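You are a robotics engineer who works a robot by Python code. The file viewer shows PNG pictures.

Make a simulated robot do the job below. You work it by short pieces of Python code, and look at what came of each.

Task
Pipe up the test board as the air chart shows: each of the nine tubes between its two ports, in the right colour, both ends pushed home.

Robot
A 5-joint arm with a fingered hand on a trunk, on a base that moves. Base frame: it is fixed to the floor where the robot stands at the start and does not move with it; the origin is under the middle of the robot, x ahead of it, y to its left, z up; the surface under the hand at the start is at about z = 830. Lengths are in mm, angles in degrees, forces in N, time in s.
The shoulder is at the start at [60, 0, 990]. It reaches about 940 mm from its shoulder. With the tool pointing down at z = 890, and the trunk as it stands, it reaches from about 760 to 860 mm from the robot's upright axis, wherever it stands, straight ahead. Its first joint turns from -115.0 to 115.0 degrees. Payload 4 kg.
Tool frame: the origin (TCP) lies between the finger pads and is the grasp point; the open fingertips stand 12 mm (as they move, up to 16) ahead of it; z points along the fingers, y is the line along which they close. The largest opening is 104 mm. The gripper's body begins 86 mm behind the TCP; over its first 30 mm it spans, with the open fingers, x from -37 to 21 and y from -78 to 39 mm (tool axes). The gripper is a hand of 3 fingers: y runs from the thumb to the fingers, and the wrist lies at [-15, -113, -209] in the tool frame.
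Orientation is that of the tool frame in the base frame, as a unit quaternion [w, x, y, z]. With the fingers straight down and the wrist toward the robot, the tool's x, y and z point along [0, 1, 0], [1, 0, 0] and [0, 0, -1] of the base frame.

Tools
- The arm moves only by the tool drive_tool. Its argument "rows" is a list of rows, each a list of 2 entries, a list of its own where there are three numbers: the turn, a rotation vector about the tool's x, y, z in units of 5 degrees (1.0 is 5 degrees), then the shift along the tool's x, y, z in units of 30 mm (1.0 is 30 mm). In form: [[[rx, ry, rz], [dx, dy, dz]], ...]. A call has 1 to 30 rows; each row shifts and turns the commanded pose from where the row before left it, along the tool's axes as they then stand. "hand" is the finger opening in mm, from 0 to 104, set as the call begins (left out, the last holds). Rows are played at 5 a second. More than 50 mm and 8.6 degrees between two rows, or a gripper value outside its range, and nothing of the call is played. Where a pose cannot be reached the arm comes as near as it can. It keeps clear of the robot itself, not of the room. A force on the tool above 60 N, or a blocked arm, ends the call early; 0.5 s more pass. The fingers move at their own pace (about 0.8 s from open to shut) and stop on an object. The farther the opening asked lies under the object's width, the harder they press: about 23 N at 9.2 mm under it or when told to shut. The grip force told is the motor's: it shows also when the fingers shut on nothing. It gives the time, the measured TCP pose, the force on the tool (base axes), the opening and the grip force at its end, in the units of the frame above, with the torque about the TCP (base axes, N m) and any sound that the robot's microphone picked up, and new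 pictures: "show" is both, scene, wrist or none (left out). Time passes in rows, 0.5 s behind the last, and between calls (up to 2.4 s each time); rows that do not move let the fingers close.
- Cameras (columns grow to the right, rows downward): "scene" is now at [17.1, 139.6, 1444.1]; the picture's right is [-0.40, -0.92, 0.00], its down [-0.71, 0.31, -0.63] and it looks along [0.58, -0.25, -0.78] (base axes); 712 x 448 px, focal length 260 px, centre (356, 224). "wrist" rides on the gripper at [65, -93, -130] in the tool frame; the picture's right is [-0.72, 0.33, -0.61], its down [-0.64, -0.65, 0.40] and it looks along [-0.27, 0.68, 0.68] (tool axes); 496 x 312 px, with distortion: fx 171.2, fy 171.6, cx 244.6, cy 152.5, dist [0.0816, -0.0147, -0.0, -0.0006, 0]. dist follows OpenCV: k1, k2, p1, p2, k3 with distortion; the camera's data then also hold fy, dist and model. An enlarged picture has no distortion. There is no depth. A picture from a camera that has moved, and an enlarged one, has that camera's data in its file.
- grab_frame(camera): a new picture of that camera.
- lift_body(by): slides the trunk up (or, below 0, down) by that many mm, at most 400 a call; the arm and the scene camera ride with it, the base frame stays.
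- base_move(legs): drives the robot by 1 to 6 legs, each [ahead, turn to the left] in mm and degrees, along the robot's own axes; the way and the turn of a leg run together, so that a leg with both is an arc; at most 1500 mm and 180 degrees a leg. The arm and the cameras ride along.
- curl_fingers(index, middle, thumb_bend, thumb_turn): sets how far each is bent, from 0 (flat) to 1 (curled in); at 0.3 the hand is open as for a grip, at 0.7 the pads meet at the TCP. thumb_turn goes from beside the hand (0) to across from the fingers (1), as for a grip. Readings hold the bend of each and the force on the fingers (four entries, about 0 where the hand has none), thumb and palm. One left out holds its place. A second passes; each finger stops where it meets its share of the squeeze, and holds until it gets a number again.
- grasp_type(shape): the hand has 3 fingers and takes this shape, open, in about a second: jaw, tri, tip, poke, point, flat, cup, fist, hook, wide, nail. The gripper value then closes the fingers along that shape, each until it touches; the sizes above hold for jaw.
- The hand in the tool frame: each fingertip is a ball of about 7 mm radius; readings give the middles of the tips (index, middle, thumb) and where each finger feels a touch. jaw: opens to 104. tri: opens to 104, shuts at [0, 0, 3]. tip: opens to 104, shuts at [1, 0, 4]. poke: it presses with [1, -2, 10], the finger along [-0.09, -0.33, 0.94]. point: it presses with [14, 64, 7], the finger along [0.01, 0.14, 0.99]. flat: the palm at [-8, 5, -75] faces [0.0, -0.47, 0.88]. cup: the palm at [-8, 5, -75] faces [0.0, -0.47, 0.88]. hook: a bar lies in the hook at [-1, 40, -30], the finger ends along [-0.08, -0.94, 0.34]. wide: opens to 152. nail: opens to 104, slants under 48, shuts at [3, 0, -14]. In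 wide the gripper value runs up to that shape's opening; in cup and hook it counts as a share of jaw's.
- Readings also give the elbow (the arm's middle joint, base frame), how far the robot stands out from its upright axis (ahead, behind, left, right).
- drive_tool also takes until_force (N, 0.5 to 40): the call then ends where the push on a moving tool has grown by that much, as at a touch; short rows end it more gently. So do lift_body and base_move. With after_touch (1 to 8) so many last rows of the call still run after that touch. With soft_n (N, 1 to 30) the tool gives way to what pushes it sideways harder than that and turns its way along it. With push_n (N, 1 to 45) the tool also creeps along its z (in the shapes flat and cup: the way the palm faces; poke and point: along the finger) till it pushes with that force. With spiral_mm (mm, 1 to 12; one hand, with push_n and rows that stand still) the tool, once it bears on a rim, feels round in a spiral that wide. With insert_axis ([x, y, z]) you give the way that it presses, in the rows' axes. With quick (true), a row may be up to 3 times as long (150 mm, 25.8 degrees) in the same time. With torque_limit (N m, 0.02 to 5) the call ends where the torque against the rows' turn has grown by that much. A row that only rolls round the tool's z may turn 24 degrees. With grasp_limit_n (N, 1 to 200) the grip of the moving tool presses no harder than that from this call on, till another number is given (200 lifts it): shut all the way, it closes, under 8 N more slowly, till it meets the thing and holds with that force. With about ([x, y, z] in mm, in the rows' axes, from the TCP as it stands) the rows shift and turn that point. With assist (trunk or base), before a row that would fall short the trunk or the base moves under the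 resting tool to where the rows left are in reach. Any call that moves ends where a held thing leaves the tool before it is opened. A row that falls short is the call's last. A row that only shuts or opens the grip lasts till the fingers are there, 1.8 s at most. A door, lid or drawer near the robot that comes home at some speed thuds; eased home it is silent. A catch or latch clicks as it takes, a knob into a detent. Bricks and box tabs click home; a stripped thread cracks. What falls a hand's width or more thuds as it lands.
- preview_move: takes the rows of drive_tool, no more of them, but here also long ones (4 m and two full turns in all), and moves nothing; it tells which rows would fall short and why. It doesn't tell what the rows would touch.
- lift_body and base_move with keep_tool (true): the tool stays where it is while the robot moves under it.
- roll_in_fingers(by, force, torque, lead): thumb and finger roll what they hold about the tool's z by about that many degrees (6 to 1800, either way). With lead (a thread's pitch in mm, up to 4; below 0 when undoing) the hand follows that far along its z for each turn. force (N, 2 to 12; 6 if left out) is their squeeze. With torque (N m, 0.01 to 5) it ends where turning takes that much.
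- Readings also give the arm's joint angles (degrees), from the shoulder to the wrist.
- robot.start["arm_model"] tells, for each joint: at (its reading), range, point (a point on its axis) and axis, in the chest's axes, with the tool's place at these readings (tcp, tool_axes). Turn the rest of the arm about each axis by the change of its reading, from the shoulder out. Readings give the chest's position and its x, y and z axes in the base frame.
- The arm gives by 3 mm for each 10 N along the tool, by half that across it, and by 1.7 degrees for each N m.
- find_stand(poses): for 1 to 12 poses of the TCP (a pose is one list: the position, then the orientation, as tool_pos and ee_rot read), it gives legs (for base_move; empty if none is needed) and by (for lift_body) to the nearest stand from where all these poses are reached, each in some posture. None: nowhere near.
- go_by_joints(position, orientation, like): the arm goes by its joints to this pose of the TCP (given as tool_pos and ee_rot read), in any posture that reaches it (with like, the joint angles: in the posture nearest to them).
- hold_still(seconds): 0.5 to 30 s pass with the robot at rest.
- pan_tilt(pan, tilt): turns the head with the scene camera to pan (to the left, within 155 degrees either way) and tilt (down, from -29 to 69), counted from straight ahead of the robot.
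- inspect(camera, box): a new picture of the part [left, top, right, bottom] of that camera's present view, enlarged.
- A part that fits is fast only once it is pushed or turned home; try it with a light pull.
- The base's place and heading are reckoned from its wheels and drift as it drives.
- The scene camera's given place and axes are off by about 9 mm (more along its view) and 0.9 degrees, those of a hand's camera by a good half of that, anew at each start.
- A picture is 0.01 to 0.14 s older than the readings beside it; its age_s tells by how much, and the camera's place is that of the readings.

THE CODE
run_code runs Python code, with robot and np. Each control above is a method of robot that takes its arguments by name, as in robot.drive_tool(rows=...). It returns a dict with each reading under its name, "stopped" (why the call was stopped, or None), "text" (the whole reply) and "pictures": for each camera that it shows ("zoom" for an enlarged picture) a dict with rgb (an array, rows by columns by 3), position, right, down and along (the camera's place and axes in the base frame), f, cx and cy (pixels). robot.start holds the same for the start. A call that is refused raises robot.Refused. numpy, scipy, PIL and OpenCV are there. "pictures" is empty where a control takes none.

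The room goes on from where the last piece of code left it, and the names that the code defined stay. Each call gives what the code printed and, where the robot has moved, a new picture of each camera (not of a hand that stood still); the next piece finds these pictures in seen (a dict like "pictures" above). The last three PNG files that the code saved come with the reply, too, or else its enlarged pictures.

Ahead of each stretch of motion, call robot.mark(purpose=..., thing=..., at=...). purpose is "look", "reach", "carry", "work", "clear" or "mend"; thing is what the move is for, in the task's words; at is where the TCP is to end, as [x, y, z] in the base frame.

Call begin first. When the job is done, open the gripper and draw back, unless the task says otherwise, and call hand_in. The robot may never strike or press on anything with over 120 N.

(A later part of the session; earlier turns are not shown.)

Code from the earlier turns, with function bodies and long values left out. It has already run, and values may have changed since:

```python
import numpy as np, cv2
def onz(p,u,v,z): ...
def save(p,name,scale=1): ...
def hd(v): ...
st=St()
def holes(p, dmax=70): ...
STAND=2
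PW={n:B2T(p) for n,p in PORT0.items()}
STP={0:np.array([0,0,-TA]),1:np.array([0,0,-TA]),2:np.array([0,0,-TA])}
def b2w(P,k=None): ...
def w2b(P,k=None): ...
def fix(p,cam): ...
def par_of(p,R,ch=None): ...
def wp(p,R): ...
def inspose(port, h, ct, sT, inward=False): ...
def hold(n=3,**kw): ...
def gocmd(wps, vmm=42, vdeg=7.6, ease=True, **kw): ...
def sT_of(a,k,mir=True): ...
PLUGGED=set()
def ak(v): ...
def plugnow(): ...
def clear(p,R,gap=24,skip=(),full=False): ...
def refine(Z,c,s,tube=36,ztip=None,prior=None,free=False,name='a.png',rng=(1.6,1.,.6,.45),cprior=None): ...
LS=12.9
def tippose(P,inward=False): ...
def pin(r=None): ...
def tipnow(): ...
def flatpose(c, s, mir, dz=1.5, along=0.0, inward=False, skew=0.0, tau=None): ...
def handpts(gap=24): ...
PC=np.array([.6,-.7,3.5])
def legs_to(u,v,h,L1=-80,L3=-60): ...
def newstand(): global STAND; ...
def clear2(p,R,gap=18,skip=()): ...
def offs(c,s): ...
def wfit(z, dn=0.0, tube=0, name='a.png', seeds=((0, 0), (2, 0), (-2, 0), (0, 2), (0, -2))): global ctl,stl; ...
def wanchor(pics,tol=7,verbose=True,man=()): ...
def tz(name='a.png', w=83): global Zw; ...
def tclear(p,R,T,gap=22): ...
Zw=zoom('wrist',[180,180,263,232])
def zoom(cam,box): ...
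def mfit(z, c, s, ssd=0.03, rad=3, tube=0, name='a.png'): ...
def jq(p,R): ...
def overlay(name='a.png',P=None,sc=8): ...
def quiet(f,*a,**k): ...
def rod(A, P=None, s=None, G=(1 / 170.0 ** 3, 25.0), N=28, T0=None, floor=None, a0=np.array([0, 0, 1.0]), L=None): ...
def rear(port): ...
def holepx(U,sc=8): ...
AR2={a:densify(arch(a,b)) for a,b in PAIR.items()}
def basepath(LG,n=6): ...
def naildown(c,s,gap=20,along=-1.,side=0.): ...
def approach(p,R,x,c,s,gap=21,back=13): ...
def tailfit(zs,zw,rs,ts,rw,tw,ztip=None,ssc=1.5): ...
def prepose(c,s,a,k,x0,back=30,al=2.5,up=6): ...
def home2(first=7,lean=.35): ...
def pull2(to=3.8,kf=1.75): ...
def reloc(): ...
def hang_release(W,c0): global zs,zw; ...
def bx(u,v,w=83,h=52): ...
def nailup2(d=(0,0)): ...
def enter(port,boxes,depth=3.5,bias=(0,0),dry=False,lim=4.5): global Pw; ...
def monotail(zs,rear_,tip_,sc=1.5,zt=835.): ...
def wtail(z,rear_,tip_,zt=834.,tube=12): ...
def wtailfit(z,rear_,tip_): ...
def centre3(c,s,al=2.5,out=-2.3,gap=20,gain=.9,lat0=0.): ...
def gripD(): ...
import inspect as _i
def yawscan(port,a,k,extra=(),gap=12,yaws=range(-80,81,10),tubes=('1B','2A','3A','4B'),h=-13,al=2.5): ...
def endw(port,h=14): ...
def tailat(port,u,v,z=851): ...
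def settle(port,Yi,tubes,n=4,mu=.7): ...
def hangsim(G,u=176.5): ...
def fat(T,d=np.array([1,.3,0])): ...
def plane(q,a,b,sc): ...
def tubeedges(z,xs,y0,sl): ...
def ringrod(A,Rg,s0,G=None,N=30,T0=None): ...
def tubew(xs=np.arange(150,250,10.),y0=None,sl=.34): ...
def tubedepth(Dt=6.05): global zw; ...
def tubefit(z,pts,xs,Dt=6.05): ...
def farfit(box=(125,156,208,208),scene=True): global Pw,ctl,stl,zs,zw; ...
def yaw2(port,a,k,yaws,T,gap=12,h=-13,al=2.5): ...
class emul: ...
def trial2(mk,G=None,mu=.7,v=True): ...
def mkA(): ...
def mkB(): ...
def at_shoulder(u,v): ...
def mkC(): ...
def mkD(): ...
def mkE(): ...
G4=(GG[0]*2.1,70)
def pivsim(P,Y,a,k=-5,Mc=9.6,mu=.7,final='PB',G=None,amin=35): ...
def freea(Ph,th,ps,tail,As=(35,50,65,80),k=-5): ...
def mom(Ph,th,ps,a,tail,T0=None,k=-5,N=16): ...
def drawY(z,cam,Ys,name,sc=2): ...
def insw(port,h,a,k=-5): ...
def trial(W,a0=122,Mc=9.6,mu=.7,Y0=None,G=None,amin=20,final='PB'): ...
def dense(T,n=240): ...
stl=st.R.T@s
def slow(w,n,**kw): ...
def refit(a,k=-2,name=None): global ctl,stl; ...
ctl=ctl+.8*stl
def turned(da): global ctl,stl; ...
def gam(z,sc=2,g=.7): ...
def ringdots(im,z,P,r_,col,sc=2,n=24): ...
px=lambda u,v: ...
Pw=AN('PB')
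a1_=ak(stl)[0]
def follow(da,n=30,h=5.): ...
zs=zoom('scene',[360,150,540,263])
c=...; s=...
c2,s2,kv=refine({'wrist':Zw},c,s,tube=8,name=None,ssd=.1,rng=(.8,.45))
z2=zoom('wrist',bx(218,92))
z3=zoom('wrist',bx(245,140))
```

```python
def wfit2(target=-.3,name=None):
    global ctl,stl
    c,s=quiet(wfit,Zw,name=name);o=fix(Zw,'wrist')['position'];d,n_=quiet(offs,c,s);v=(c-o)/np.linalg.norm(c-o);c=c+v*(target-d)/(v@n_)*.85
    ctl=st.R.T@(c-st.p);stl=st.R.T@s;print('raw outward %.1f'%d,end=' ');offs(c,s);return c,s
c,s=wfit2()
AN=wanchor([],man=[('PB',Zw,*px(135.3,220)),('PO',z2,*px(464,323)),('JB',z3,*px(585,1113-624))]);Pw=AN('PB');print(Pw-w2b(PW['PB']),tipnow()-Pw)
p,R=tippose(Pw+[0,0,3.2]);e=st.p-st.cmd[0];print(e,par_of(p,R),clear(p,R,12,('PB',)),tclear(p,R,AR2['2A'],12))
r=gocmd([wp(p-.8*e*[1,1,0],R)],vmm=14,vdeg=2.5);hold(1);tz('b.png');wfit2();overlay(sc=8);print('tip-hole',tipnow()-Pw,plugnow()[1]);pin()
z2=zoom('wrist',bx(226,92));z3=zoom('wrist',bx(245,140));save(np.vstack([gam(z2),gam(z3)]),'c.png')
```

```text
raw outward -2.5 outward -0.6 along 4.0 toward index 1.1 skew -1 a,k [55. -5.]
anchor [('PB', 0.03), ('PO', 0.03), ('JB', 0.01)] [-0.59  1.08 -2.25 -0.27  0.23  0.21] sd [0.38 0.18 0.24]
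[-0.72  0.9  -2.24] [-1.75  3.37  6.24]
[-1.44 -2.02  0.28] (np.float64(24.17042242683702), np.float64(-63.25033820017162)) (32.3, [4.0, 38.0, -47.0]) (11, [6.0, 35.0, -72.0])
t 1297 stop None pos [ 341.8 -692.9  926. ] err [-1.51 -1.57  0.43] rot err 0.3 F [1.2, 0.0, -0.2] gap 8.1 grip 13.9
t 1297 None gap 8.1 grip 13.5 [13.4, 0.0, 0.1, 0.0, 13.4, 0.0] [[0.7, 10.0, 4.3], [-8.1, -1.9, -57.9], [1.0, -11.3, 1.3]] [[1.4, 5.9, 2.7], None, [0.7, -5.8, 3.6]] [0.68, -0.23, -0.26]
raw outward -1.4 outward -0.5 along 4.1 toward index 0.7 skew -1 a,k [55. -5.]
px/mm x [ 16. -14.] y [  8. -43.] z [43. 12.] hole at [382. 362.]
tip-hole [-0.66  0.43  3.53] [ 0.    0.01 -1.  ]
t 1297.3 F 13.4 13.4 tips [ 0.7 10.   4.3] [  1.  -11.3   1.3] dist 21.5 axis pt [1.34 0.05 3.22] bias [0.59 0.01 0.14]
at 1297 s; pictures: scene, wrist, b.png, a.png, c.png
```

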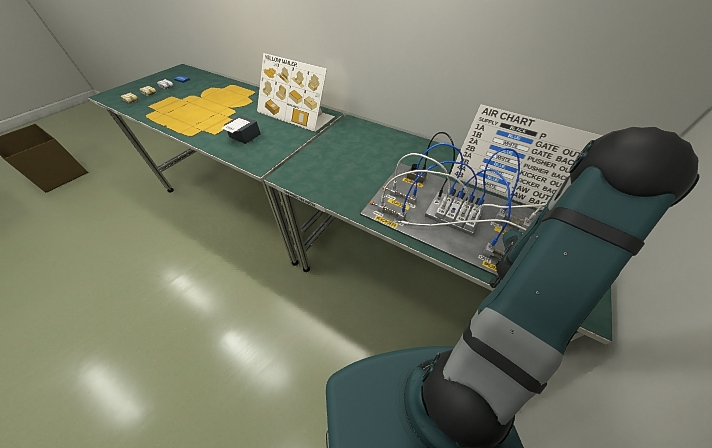

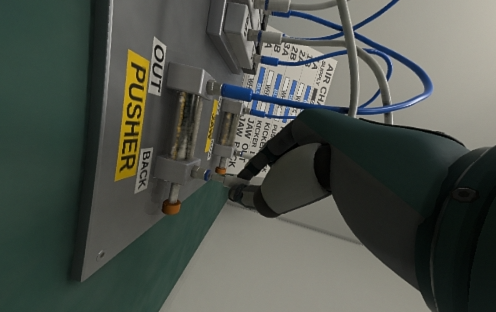

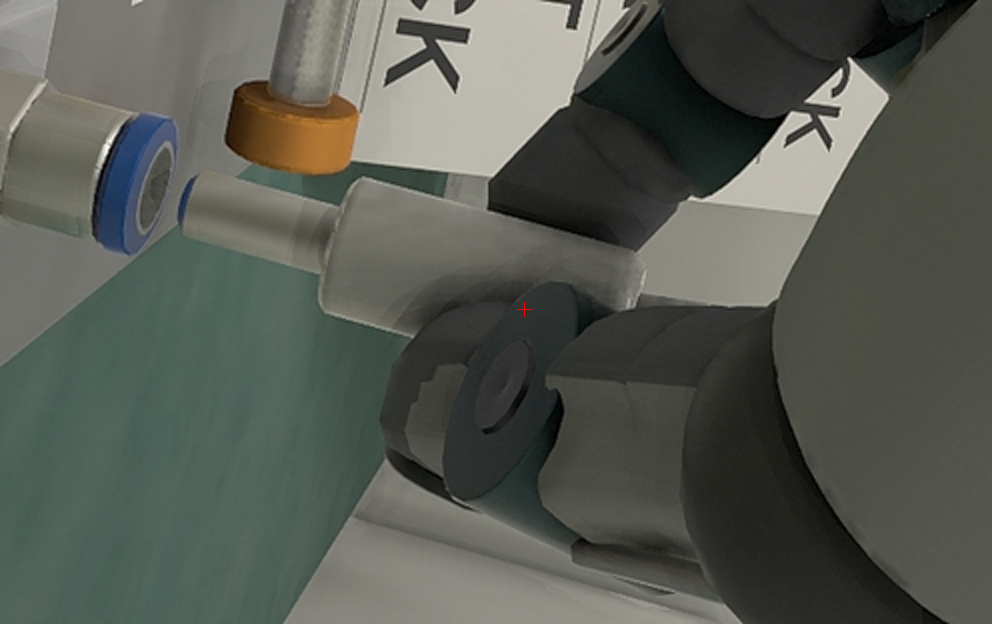

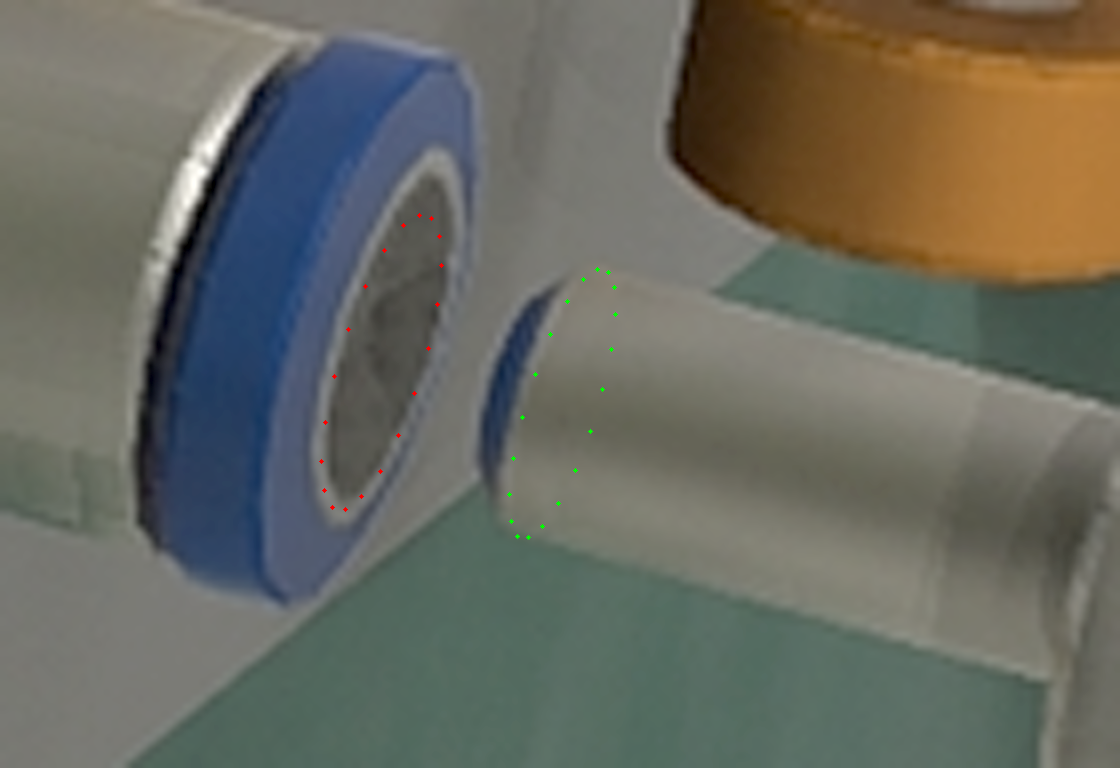

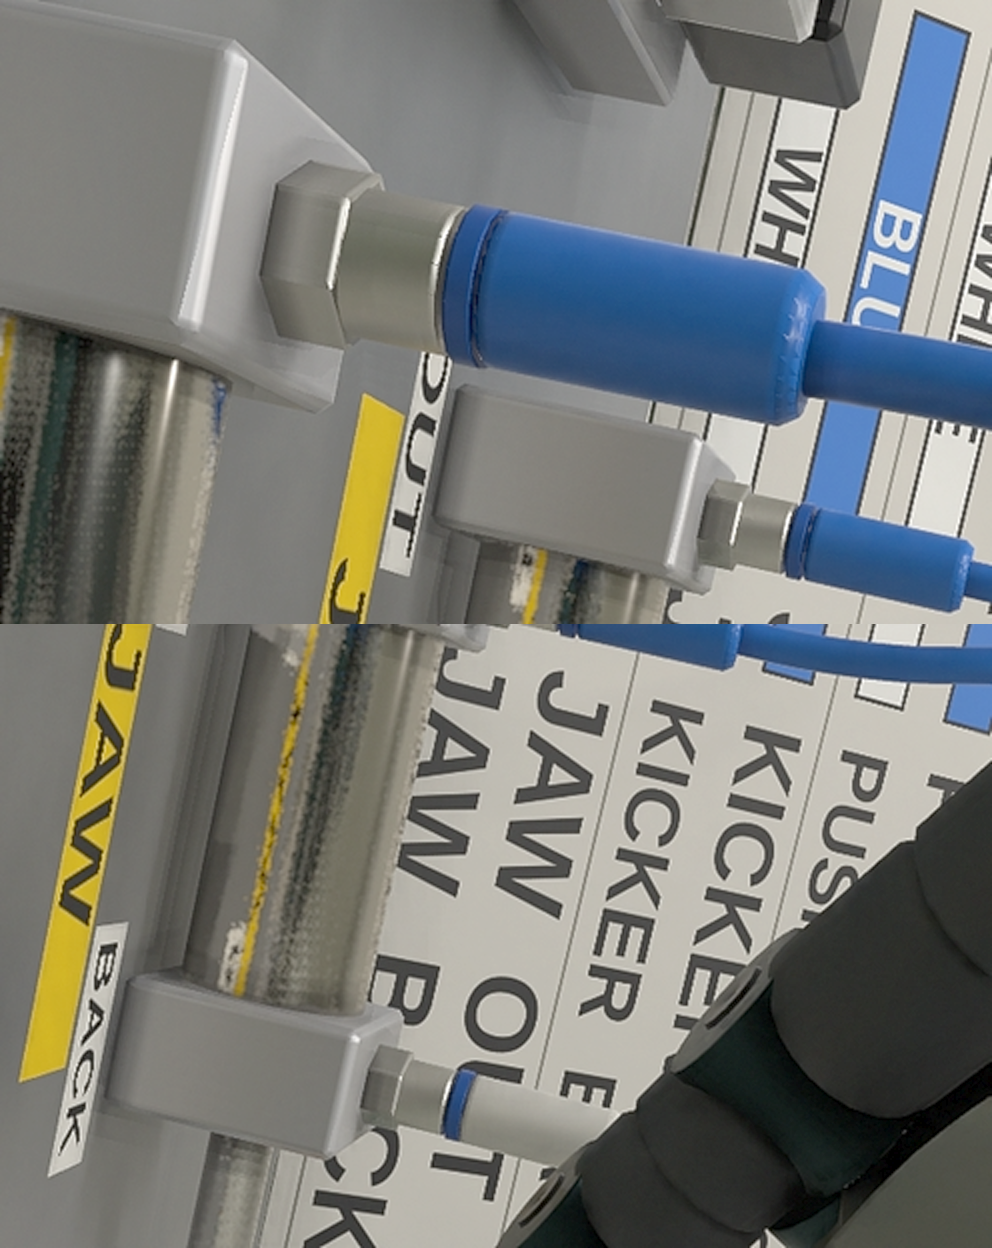

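```python
zold=Zw
Pw=wanchor([],man=[('PB',zold,*holepx((390,338))),('PO',z2,*px(494,289)),('JB',z3,*px(468,1106-624))])('PB')
tz('b.png');wfit2()
robot.mark(purpose='work',thing='white tube: plug into PUSHER BACK',at=(st.p+[0,0,-20]).tolist())
enter('PB',None)
```

```text
anchor [('PB', 0.01), ('PO', 0.02), ('JB', 0.01)] [-0.75  1.56 -2.17 -0.15 -0.05  0.17] sd [0.4  0.16 0.19]
raw outward -1.4 outward -0.5 along 4.1 toward index 0.7 skew -1 a,k [55. -5.]
tip-hole [-0.66 -0.15  3.47]
t 1299 None pos [ 344.3 -693.2  919.6] F [0.5, 0.4, 2.8] [0.43, 0.48, 2.59] fing [13.1, 0.0, 0.1, 0.0, 12.5, 0.1] []
px/mm x [ 15. -14.] y [  8. -43.] z [44. 12.] hole at [636. 438.]
[ 1.94 -0.45 -3.03]
t 1299.2 F 13.1 12.5 tips [ 0.7 10.   4.3] [  1.  -11.3   1.3] dist 21.5 axis pt [1.48 0.09 4.21] bias [ 0.67 -0.32  1.22]
at 1299 s; pictures: scene, wrist, b.png, a.png
```

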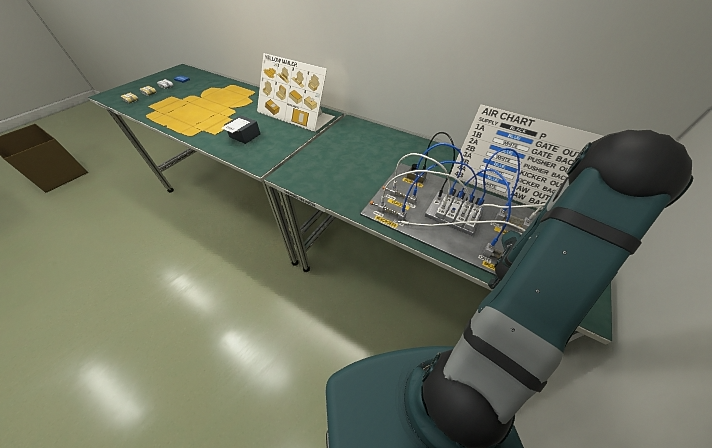

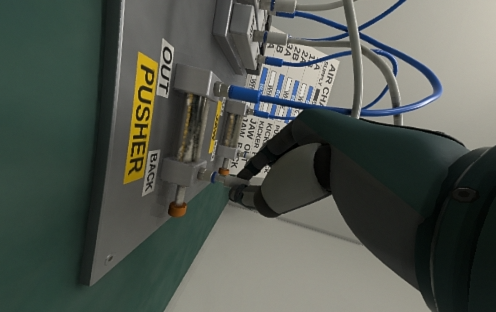

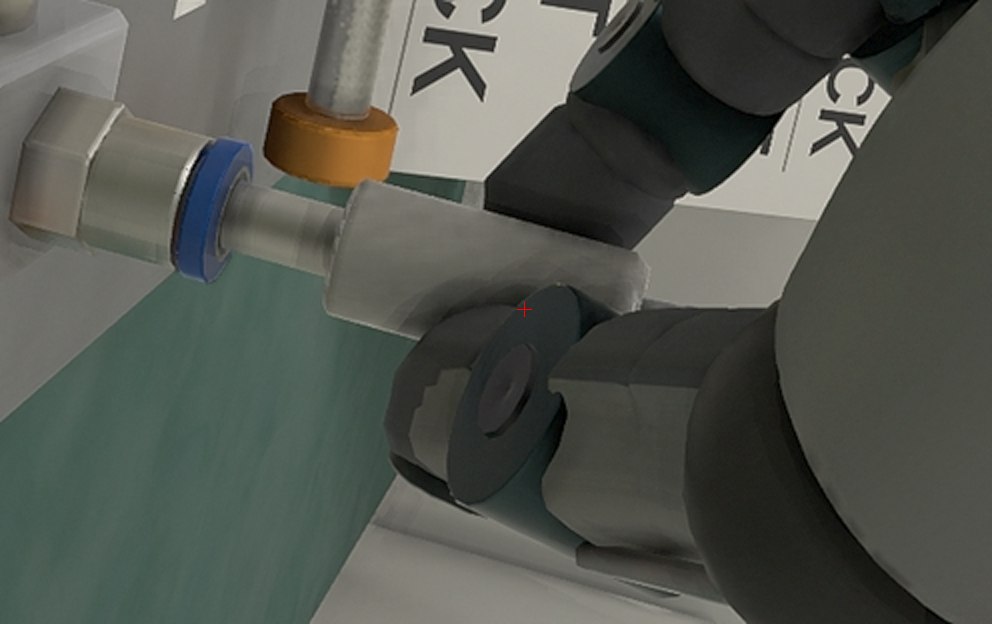

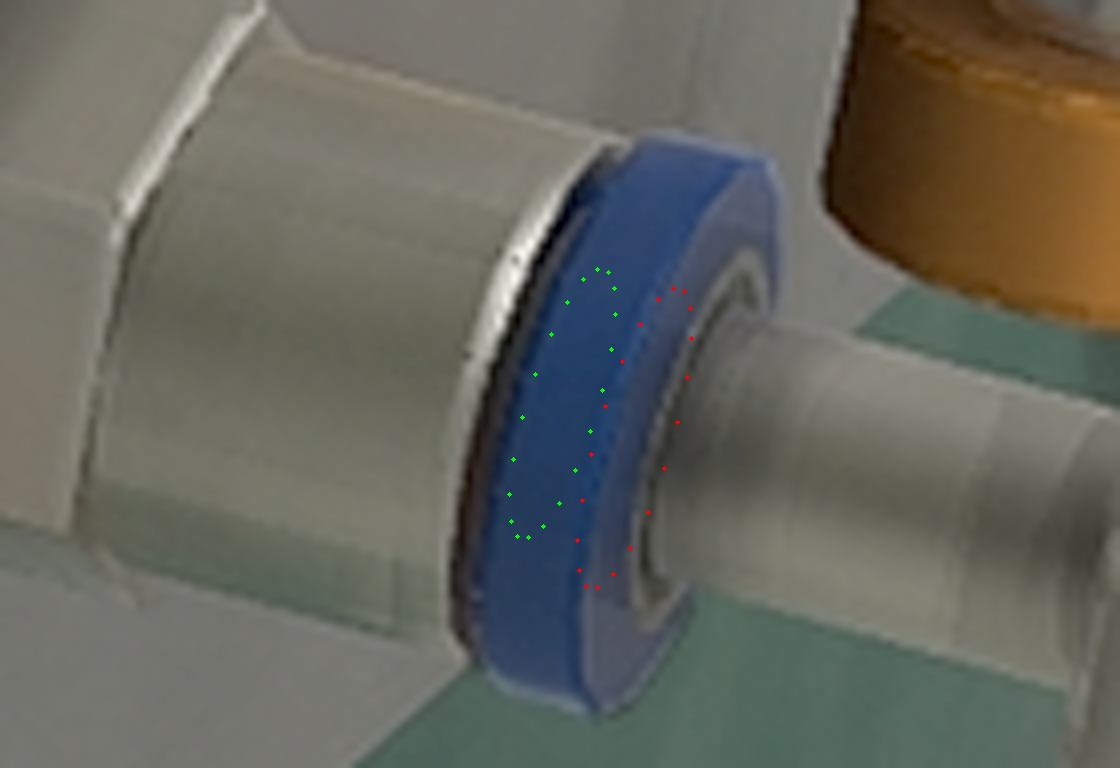

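```python
ok=home2(first=5,lean=.28)
```

```text
t 1303 None pos [ 341.8 -693.3  912.9] F [0.7, 2.2, 9.5] [1.24, 1.42, 10.16] fing [21.6, 0.1, 0.0, 0.0, 20.0, 0.0] []
t 1304 None pos [ 340.9 -693.8  907.5] F [-0.1, 1.3, 11.1] [0.99, 1.03, 10.37] fing [21.3, 0.0, 0.0, 0.0, 19.8, 0.1] ['heard: snap']
t 1304.0 F 21.3 19.8 tips [ 0.7 10.   4.3] [-0.2 -9.8  2.4] dist 19.9 axis pt [0.69 0.46 2.71] bias [ 0.48  0.12 -0.68]
snap
at 1304 s; pictures: scene, wrist, b.png
```

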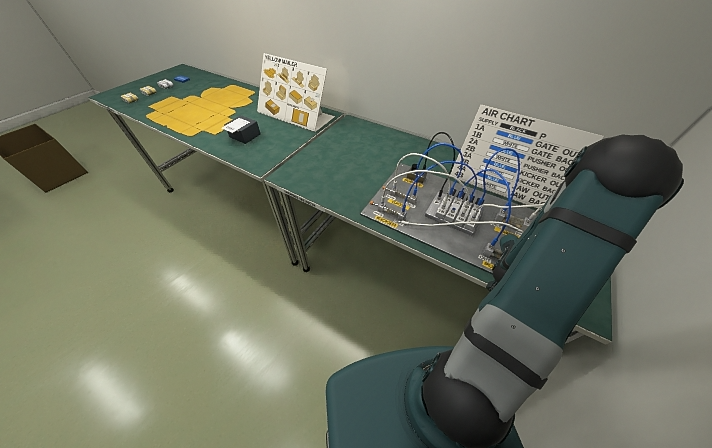

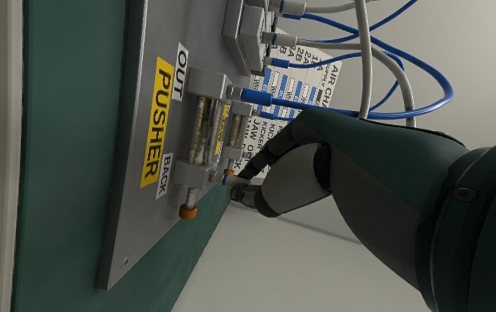

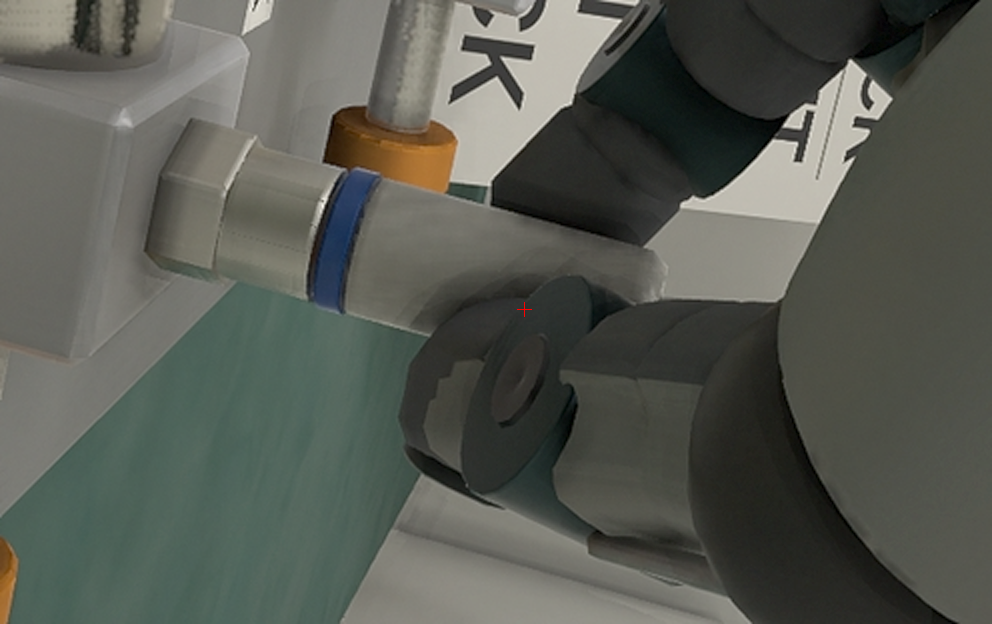

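```python
robot.mark(purpose='work',thing='white tube: light pull at PUSHER BACK',at=(st.p+[0,0,6]).tolist())
print(pull2());pin()
zs=zoom('scene',[360,180,460,243]);save(zs,'c.png',2)
```

```text
t 1306 None pos [ 341.9 -694.1  911.8] F [-1.2, 0.3, -7.5] [-0.24, -0.15, -7.09] fing [20.2, 0.0, 0.1, 0.0, 21.4, 0.0] []
-7.09
t 1305.7 F 20.2 21.4 tips [1.3 8.8 4.4] [  3.  -10.8   2.9] dist 19.7 axis pt [ 1.08 -0.29  1.21] bias [-1.23  0.42 -2.78]
at 1306 s; pictures: scene, wrist, b.png, c.png
```

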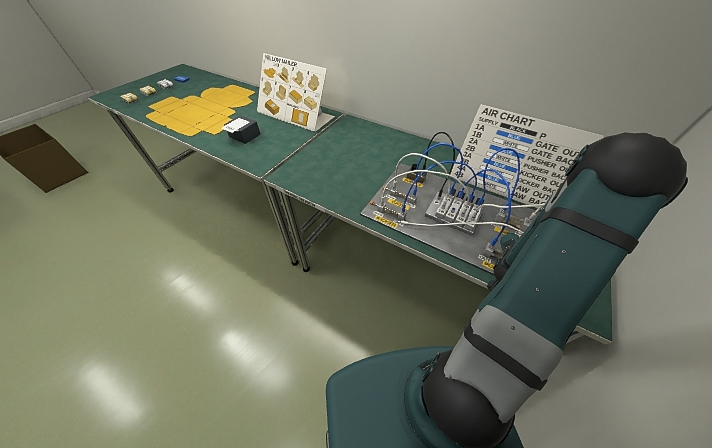

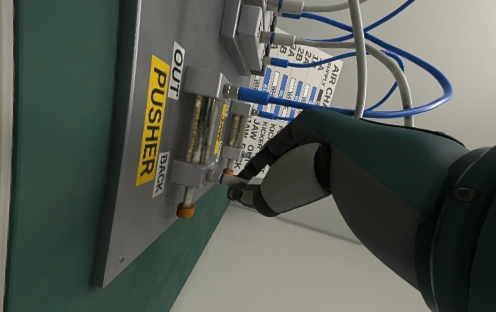

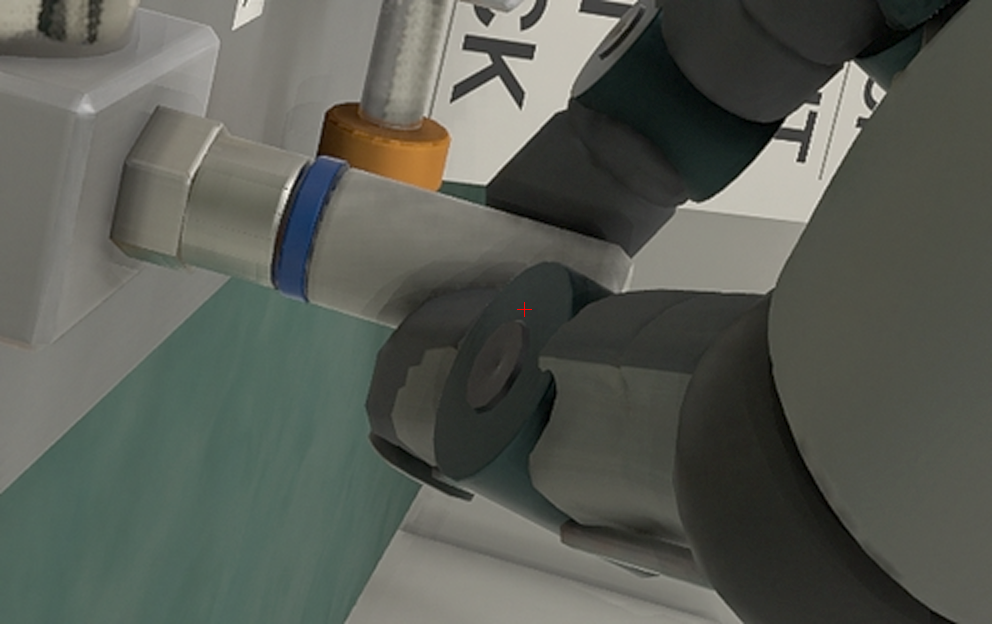

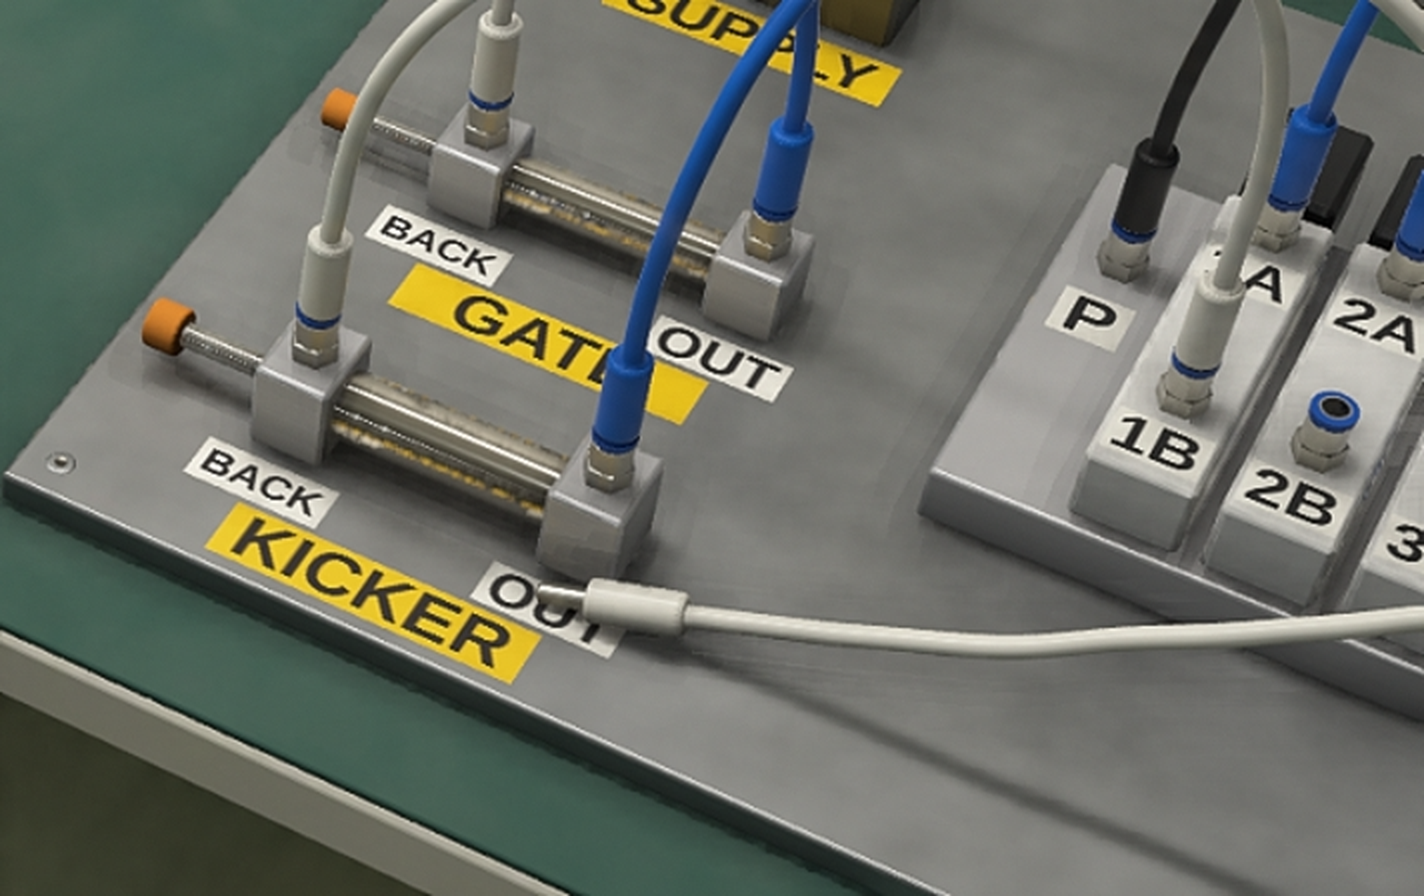

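```python
PLUGGED.add('PB')
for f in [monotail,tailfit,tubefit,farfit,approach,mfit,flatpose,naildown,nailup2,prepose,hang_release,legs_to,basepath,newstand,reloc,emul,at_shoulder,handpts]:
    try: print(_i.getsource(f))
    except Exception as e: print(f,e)
```

```text
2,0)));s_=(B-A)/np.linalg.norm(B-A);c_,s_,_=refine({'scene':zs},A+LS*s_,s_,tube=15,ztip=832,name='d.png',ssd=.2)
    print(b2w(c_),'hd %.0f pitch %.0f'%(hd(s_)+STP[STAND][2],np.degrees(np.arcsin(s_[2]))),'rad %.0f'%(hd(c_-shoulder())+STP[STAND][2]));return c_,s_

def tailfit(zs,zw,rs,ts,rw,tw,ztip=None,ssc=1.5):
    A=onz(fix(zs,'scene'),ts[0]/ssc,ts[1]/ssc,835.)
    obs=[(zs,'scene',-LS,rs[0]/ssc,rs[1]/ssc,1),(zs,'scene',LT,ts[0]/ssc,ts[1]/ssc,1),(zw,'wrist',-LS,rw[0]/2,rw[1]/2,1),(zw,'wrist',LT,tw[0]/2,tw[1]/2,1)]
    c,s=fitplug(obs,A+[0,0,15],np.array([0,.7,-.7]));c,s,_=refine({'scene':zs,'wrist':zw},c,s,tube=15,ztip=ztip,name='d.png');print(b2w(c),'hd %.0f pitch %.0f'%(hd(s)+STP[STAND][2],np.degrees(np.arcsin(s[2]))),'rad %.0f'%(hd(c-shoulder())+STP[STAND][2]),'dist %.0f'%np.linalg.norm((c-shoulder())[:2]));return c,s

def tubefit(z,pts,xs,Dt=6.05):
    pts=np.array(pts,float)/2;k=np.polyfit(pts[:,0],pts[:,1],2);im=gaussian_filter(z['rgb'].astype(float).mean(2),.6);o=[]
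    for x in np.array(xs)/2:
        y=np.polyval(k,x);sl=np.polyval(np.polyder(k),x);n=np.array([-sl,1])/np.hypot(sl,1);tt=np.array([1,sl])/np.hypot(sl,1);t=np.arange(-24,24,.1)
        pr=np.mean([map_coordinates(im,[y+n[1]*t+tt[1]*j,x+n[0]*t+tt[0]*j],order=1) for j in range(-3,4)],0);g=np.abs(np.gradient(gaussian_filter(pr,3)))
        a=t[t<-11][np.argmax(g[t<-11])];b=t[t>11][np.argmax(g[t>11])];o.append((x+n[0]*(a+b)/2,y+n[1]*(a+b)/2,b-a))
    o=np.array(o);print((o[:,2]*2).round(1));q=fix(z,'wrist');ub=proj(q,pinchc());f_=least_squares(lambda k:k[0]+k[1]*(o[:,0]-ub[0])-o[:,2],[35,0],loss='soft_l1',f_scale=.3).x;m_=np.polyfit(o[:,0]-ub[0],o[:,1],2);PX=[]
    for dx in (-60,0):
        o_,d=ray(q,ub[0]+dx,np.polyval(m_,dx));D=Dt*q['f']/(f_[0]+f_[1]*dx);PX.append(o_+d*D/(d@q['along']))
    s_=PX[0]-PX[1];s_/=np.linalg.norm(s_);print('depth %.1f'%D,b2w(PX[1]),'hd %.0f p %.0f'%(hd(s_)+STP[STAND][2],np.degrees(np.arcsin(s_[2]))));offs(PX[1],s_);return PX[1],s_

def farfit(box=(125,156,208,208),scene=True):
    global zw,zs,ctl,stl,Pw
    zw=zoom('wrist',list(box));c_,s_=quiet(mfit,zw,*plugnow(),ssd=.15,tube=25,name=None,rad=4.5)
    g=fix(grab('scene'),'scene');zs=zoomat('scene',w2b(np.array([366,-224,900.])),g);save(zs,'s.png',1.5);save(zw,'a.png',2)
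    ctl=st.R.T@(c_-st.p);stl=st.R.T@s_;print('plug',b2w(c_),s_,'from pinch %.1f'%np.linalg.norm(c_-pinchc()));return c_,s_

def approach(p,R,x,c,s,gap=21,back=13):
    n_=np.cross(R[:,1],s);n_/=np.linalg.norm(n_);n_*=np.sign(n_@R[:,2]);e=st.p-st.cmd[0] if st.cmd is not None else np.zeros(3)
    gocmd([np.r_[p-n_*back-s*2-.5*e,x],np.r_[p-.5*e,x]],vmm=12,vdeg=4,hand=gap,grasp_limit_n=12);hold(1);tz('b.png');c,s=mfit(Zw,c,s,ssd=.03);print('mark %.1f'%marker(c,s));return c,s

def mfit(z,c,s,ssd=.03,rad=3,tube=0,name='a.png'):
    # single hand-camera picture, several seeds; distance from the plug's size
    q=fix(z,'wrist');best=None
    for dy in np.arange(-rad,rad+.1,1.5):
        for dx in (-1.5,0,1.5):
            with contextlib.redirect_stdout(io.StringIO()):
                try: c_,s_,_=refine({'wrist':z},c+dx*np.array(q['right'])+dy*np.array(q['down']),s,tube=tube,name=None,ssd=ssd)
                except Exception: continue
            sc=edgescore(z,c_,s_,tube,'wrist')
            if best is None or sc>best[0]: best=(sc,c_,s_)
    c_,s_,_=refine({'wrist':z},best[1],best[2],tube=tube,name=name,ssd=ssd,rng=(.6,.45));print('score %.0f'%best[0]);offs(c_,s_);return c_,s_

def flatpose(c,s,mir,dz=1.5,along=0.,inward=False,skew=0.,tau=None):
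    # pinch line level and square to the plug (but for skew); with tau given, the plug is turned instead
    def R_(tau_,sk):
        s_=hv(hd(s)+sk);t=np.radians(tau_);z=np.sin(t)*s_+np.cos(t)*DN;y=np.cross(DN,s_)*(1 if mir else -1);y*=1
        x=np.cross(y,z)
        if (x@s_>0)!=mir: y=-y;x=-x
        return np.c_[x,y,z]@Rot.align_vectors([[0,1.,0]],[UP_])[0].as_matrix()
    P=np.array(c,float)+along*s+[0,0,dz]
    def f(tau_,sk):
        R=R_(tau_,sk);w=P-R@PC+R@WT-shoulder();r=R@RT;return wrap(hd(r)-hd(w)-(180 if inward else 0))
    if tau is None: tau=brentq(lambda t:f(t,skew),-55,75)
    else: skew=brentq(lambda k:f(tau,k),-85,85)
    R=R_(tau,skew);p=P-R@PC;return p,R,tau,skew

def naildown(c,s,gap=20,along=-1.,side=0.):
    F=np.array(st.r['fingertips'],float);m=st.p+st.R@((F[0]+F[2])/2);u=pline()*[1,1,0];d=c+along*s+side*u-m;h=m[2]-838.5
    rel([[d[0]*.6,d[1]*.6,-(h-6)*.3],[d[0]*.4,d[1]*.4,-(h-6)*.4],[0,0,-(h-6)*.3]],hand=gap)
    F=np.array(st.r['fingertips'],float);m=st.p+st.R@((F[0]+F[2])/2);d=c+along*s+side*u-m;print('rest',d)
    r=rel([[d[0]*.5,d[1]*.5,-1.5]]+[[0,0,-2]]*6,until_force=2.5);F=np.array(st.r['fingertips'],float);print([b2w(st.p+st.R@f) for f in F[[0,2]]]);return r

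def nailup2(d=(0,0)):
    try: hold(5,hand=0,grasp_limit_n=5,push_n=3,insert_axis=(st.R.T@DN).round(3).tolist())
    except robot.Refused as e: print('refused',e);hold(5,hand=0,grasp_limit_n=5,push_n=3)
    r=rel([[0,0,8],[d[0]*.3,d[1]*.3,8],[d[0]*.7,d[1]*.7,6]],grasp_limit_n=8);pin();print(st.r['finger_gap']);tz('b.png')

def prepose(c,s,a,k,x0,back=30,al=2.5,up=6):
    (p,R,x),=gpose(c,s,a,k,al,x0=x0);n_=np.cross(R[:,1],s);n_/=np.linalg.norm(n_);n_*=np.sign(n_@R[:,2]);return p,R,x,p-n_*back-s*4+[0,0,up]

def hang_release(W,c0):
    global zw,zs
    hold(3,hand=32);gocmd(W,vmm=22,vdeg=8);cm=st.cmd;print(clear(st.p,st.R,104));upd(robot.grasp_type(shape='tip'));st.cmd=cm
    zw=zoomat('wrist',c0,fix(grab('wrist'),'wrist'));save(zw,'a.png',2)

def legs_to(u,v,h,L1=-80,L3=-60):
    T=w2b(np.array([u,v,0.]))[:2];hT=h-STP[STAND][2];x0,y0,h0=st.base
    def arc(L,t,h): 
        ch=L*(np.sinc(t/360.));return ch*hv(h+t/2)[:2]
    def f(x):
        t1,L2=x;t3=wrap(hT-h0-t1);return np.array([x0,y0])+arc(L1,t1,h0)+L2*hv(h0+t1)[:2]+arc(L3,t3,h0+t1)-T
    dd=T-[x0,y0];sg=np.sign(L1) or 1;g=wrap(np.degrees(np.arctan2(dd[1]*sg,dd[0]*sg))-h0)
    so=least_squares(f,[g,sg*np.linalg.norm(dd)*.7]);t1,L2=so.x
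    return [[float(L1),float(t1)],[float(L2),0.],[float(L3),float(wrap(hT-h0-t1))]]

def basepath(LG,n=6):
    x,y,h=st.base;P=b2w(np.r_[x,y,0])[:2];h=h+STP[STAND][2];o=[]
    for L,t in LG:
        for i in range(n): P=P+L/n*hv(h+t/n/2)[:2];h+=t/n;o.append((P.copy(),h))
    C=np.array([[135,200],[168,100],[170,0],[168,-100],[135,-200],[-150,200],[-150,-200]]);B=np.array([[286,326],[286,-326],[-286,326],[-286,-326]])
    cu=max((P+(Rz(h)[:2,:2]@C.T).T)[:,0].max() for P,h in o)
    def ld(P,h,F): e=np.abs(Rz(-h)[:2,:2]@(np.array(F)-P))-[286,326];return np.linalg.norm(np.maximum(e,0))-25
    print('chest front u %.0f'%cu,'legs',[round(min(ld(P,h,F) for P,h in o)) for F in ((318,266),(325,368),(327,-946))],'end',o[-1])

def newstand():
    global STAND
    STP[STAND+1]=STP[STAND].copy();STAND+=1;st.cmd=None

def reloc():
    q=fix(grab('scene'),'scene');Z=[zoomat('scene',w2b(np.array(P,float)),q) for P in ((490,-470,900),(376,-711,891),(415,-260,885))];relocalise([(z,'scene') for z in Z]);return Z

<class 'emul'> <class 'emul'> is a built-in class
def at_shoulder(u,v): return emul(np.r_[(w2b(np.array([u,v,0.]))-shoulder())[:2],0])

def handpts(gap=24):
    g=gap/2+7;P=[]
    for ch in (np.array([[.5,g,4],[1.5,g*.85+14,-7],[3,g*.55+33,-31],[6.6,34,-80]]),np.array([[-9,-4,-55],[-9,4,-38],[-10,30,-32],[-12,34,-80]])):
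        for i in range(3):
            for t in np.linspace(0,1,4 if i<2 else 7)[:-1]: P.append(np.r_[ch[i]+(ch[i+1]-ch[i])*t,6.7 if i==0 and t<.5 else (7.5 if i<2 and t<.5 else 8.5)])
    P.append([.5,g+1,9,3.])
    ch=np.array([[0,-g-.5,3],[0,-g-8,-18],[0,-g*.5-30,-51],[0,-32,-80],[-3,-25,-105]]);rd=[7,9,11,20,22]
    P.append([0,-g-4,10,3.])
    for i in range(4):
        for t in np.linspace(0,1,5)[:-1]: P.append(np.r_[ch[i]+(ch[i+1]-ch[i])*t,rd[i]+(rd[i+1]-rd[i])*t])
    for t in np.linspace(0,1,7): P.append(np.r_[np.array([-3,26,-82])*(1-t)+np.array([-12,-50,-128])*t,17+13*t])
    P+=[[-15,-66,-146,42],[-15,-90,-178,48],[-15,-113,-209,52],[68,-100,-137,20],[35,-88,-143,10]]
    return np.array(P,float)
at 1306 s; pictures: none, as the robot has not moved
```

```python
q=fix(zs,'scene');B=onz(q,540/2,592/2,844.5);A=onz(q,687/2,615/2,850.);s_=(B-A)/np.linalg.norm(B-A)
cT,sT_,_=refine({'scene':zs},A+LS*s_,s_,tube=15,ztip=841,name='a.png',ssd=.2);print(b2w(cT),'hd %.0f pitch %.0f'%(hd(sT_)+STP[STAND][2],np.degrees(np.arcsin(sT_[2]))))
zs2=zoom('scene',[380,170,540,271]);zw2=zoom('wrist',[0,0,496,312])
tail=b2w(cT);Yr,Tr,Mr=rod(rear('PB'),tail,G=G4,N=36);print(Yr[::3].round(),Tr[-1]);drawY(zs2,'scene',[(Yr,(255,0,0))],'b.png')
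```

```text
cost 28 n [60] c [ 331.43 -314.14  847.47] hd 108 pitch -2 sd [0.58 0.16 0.66] [2.3 1.9] 
[ 346.16 -330.49  847.47] hd 110 pitch -2
[[ 376. -711.  917.]
 [ 375. -702.  953.]
 [ 373. -676.  980.]
 [ 370. -642.  994.]
 [ 368. -605.  993.]
 [ 365. -569.  983.]
 [ 362. -535.  966.]
 [ 360. -504.  946.]
 [ 357. -473.  925.]
 [ 355. -441.  905.]
 [ 352. -409.  886.]
 [ 350. -376.  868.]
 [ 347. -342.  853.]] [-0.07  0.91 -0.41]
at 1306 s; pictures: a.png, b.png
```

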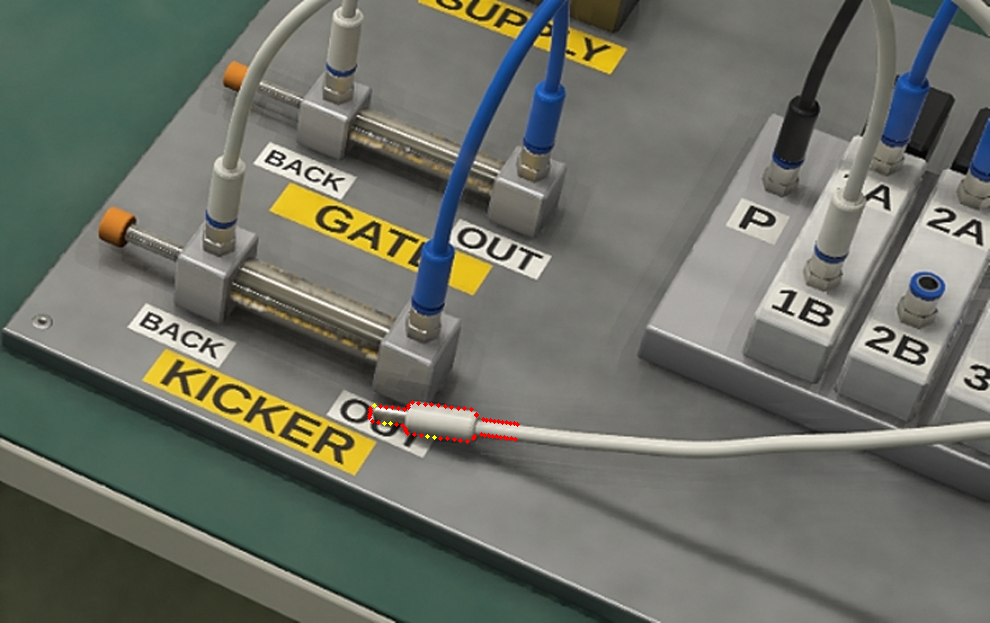

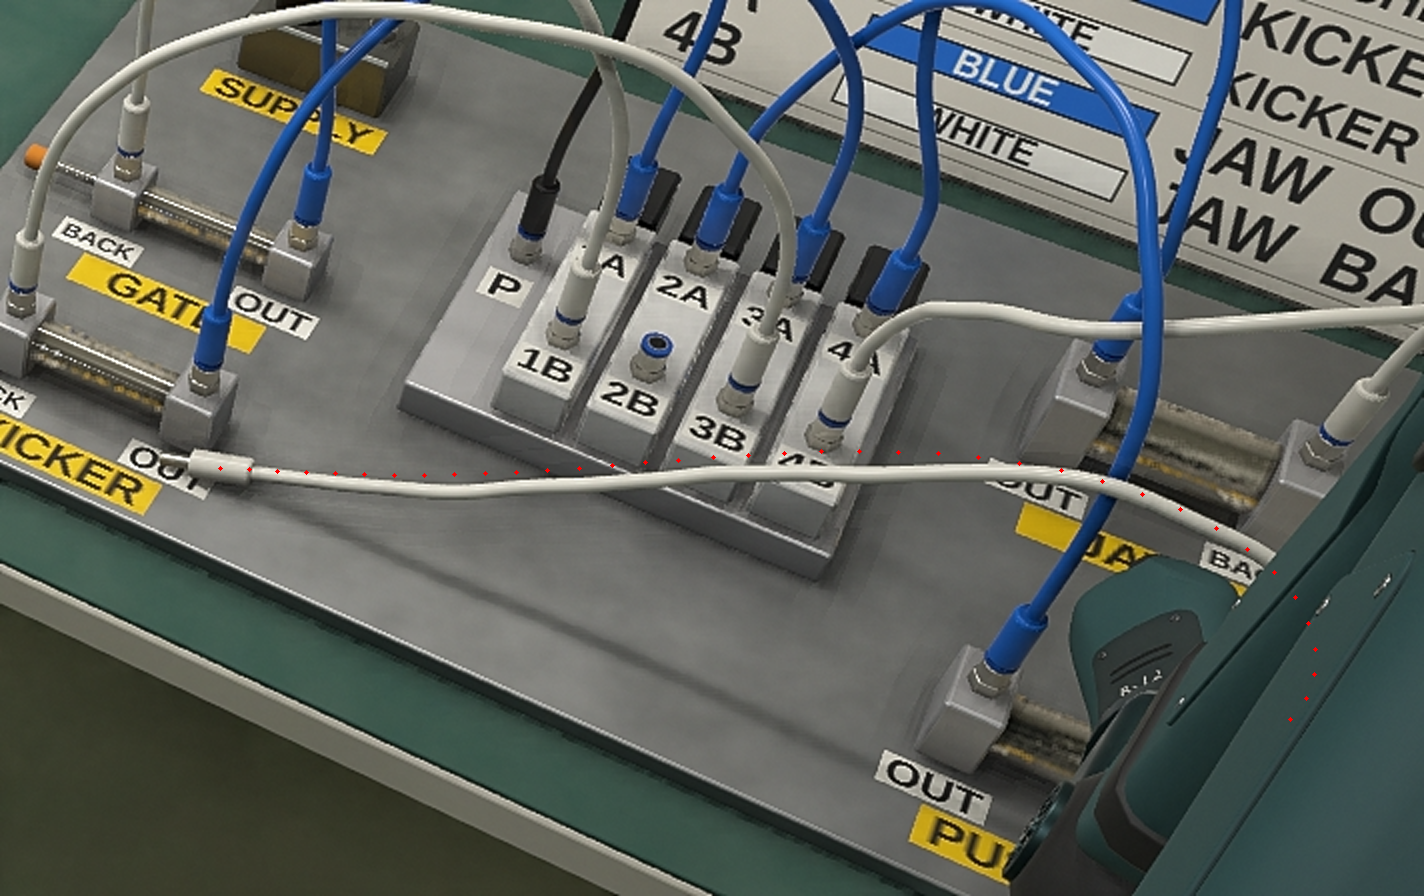

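```python
print({k:(v[0].round().tolist(),v[np.argmax(v[:,2])].round().tolist(),v[-1].round().tolist()) for k,v in AR2.items()})
drawY(zs2,'scene',[],'b.png')
zs3=zoom('scene',[370,130,540,237]);drawY(zs3,'scene',[(AR2[k][::3],(255,0,0)) for k in AR2 if k in ('1B','3B','3A','2A','1A')],'a.png')
for sh in ((-155,-603),(-130,-466),(-110,-330),(-60,-200)):
    with at_shoulder(*sh):
        for a in (20,33,45,60):
            o_=[]
            for hh in (0,14,45,75):
                sT=sT_of(a,-4);p,R=inspose('2B',hh-13.8,PC+2.8*sT,sT)
                o_.append((jq(p,R)[0],clear2(p,R,13,('2B',))[:2],[tclear(p,R,AR2[k],13)[0] for k in ('1B','3B','3A')]))
            print(sh,a,o_)
```

```text
{'1A': ([527.0, -430.0, 910.0], [499.0, -369.0, 1102.0], [471.0, -310.0, 898.0]), '1B': ([455.0, -430.0, 910.0], [463.0, -330.0, 1088.0], [471.0, -224.0, 898.0]), '2A': ([527.0, -466.0, 910.0], [449.0, -548.0, 1089.0], [376.0, -624.0, 907.0]), '2B': ([455.0, -466.0, 910.0], [415.0, -591.0, 1077.0], [376.0, -711.0, 907.0]), '3A': ([527.0, -502.0, 910.0], [443.0, -402.0, 1076.0], [366.0, -310.0, 902.0]), '3B': ([455.0, -502.0, 910.0], [413.0, -371.0, 1059.0], [366.0, -224.0, 902.0]), '4A': ([527.0, -538.0, 910.0], [540.0, -583.0, 1115.0], [551.0, -625.0, 914.0]), '4B': ([455.0, -538.0, 910.0], [503.0, -625.0, 1098.0], [551.0, -711.0, 914.0]), 'P': ([521.0, -396.0, 886.0], [561.0, -349.0, 1094.0], [611.0, -289.0, 908.0])}
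(-155, -603) 20 [(True, (10.7, 10.6), [-11, -7, 45]), (True, (13.5, 19.7), [-7, -17, 34]), (True, (30.3, 46.6), [0, -7, 9]), (True, (57.1, 74.0), [12, -1, -11])]
(-155, -603) 33 [(True, (3.2, 0.9), [-10, 14, 60]), (True, (8.2, 13.1), [-9, 4, 48]), (True, (28.6, 43.5), [-8, -16, 23]), (True, (56.5, 72.2), [-4, -4, 0])]
(-155, -603) 45 [(True, (-1.7, -4.5), [-8, 14, 70]), (True, (4.7, 9.5), [-8, 14, 62]), (True, (28.3, 40.5), [-9, 5, 36]), (True, (56.9, 70.1), [-11, -11, 13])]
(-155, -603) 60 [(True, (-5.2, -7.5), [-9, 13, 71]), (True, (1.8, 5.4), [-8, 13, 71]), (True, (29.1, 36.4), [-7, 8, 52]), (True, (58.0, 66.4), [-5, -4, 31])]
(-130, -466) 20 [(True, (15.7, 16.7), [-7, -9, 41]), (True, (17.9, 24.1), [-4, -16, 30]), (True, (32.5, 48.8), [7, -6, 5]), (True, (58.3, 75.5), [19, 1, -15])]
(-130, -466) 33 [(True, (8.9, 7.0), [-9, 12, 53]), (True, (12.1, 16.2), [-11, 2, 42]), (True, (30.2, 44.8), [-8, -16, 17]), (True, (57.4, 73.8), [-2, -4, -8])]
(-130, -466) 45 [(True, (3.5, -0.7), [-8, 17, 64]), (True, (8.0, 10.5), [-9, 17, 54]), (True, (29.5, 40.9), [-8, -1, 29]), (True, (57.5, 70.7), [-10, -13, 4])]
(-130, -466) 60 [(True, (-1.0, -7.5), [-9, 14, 68]), (True, (3.6, 5.4), [-9, 14, 65]), (True, (29.7, 36.4), [-9, 10, 44]), (True, (58.3, 66.4), [-8, -2, 20])]
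(-110, -330) 20 [(True, (20.7, 23.2), [-6, -10, 36]), (True, (22.0, 28.6), [-2, -21, 26]), (True, (35.2, 49.7), [10, -4, 1]), (True, (59.9, 76.1), [26, 2, -16])]
(-110, -330) 33 [(True, (14.9, 14.0), [-12, 9, 40]), (True, (16.8, 21.0), [-14, -2, 34]), (True, (32.5, 47.2), [-12, -21, 10]), (True, (58.7, 75.3), [4, -1, -12])]
(-110, -330) 45 [(True, (9.8, 6.8), [-1, 20, 47]), (True, (12.6, 14.5), [-2, 18, 42]), (True, (31.3, 42.5), [-8, -7, 20]), (True, (58.5, 71.7), [-8, -11, -3])]
(-110, -330) 60 [(True, (5.1, -0.6), [-9, 18, 57]), (True, (8.0, 7.6), [-9, 17, 51]), (True, (31.1, 37.1), [-7, 13, 33]), (True, (59.0, 66.8), [-8, -8, 11])]
(-60, -200) 20 [(True, (21.1, 20.1), [-7, -12, 8]), (True, (23.2, 24.6), [-3, -21, 10]), (True, (38.1, 47.2), [11, -13, -2]), (True, (61.7, 74.4), [28, 1, -13])]
(-60, -200) 33 [(True, (20.1, 21.0), [-17, 6, 17]), (True, (21.7, 25.2), [-20, -6, 15]), (True, (35.3, 46.7), [-11, -21, 2]), (True, (60.3, 73.5), [7, -3, -19])]
(-60, -200) 45 [(True, (16.1, 14.4), [2, 22, 20]), (True, (17.6, 20.1), [-1, 13, 17]), (True, (33.7, 45.1), [-10, -14, 8]), (True, (59.9, 72.0), [-13, -9, -12])]
(-60, -200) 60 [(True, (11.7, 7.7), [-5, 21, 24]), (True, (13.7, 13.1), [-5, 21, 22]), (True, (33.1, 39.3), [-1, 12, 17]), (True, (60.2, 68.1), [-6, -14, 0])]
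at 1306 s; pictures: b.png, a.png
```

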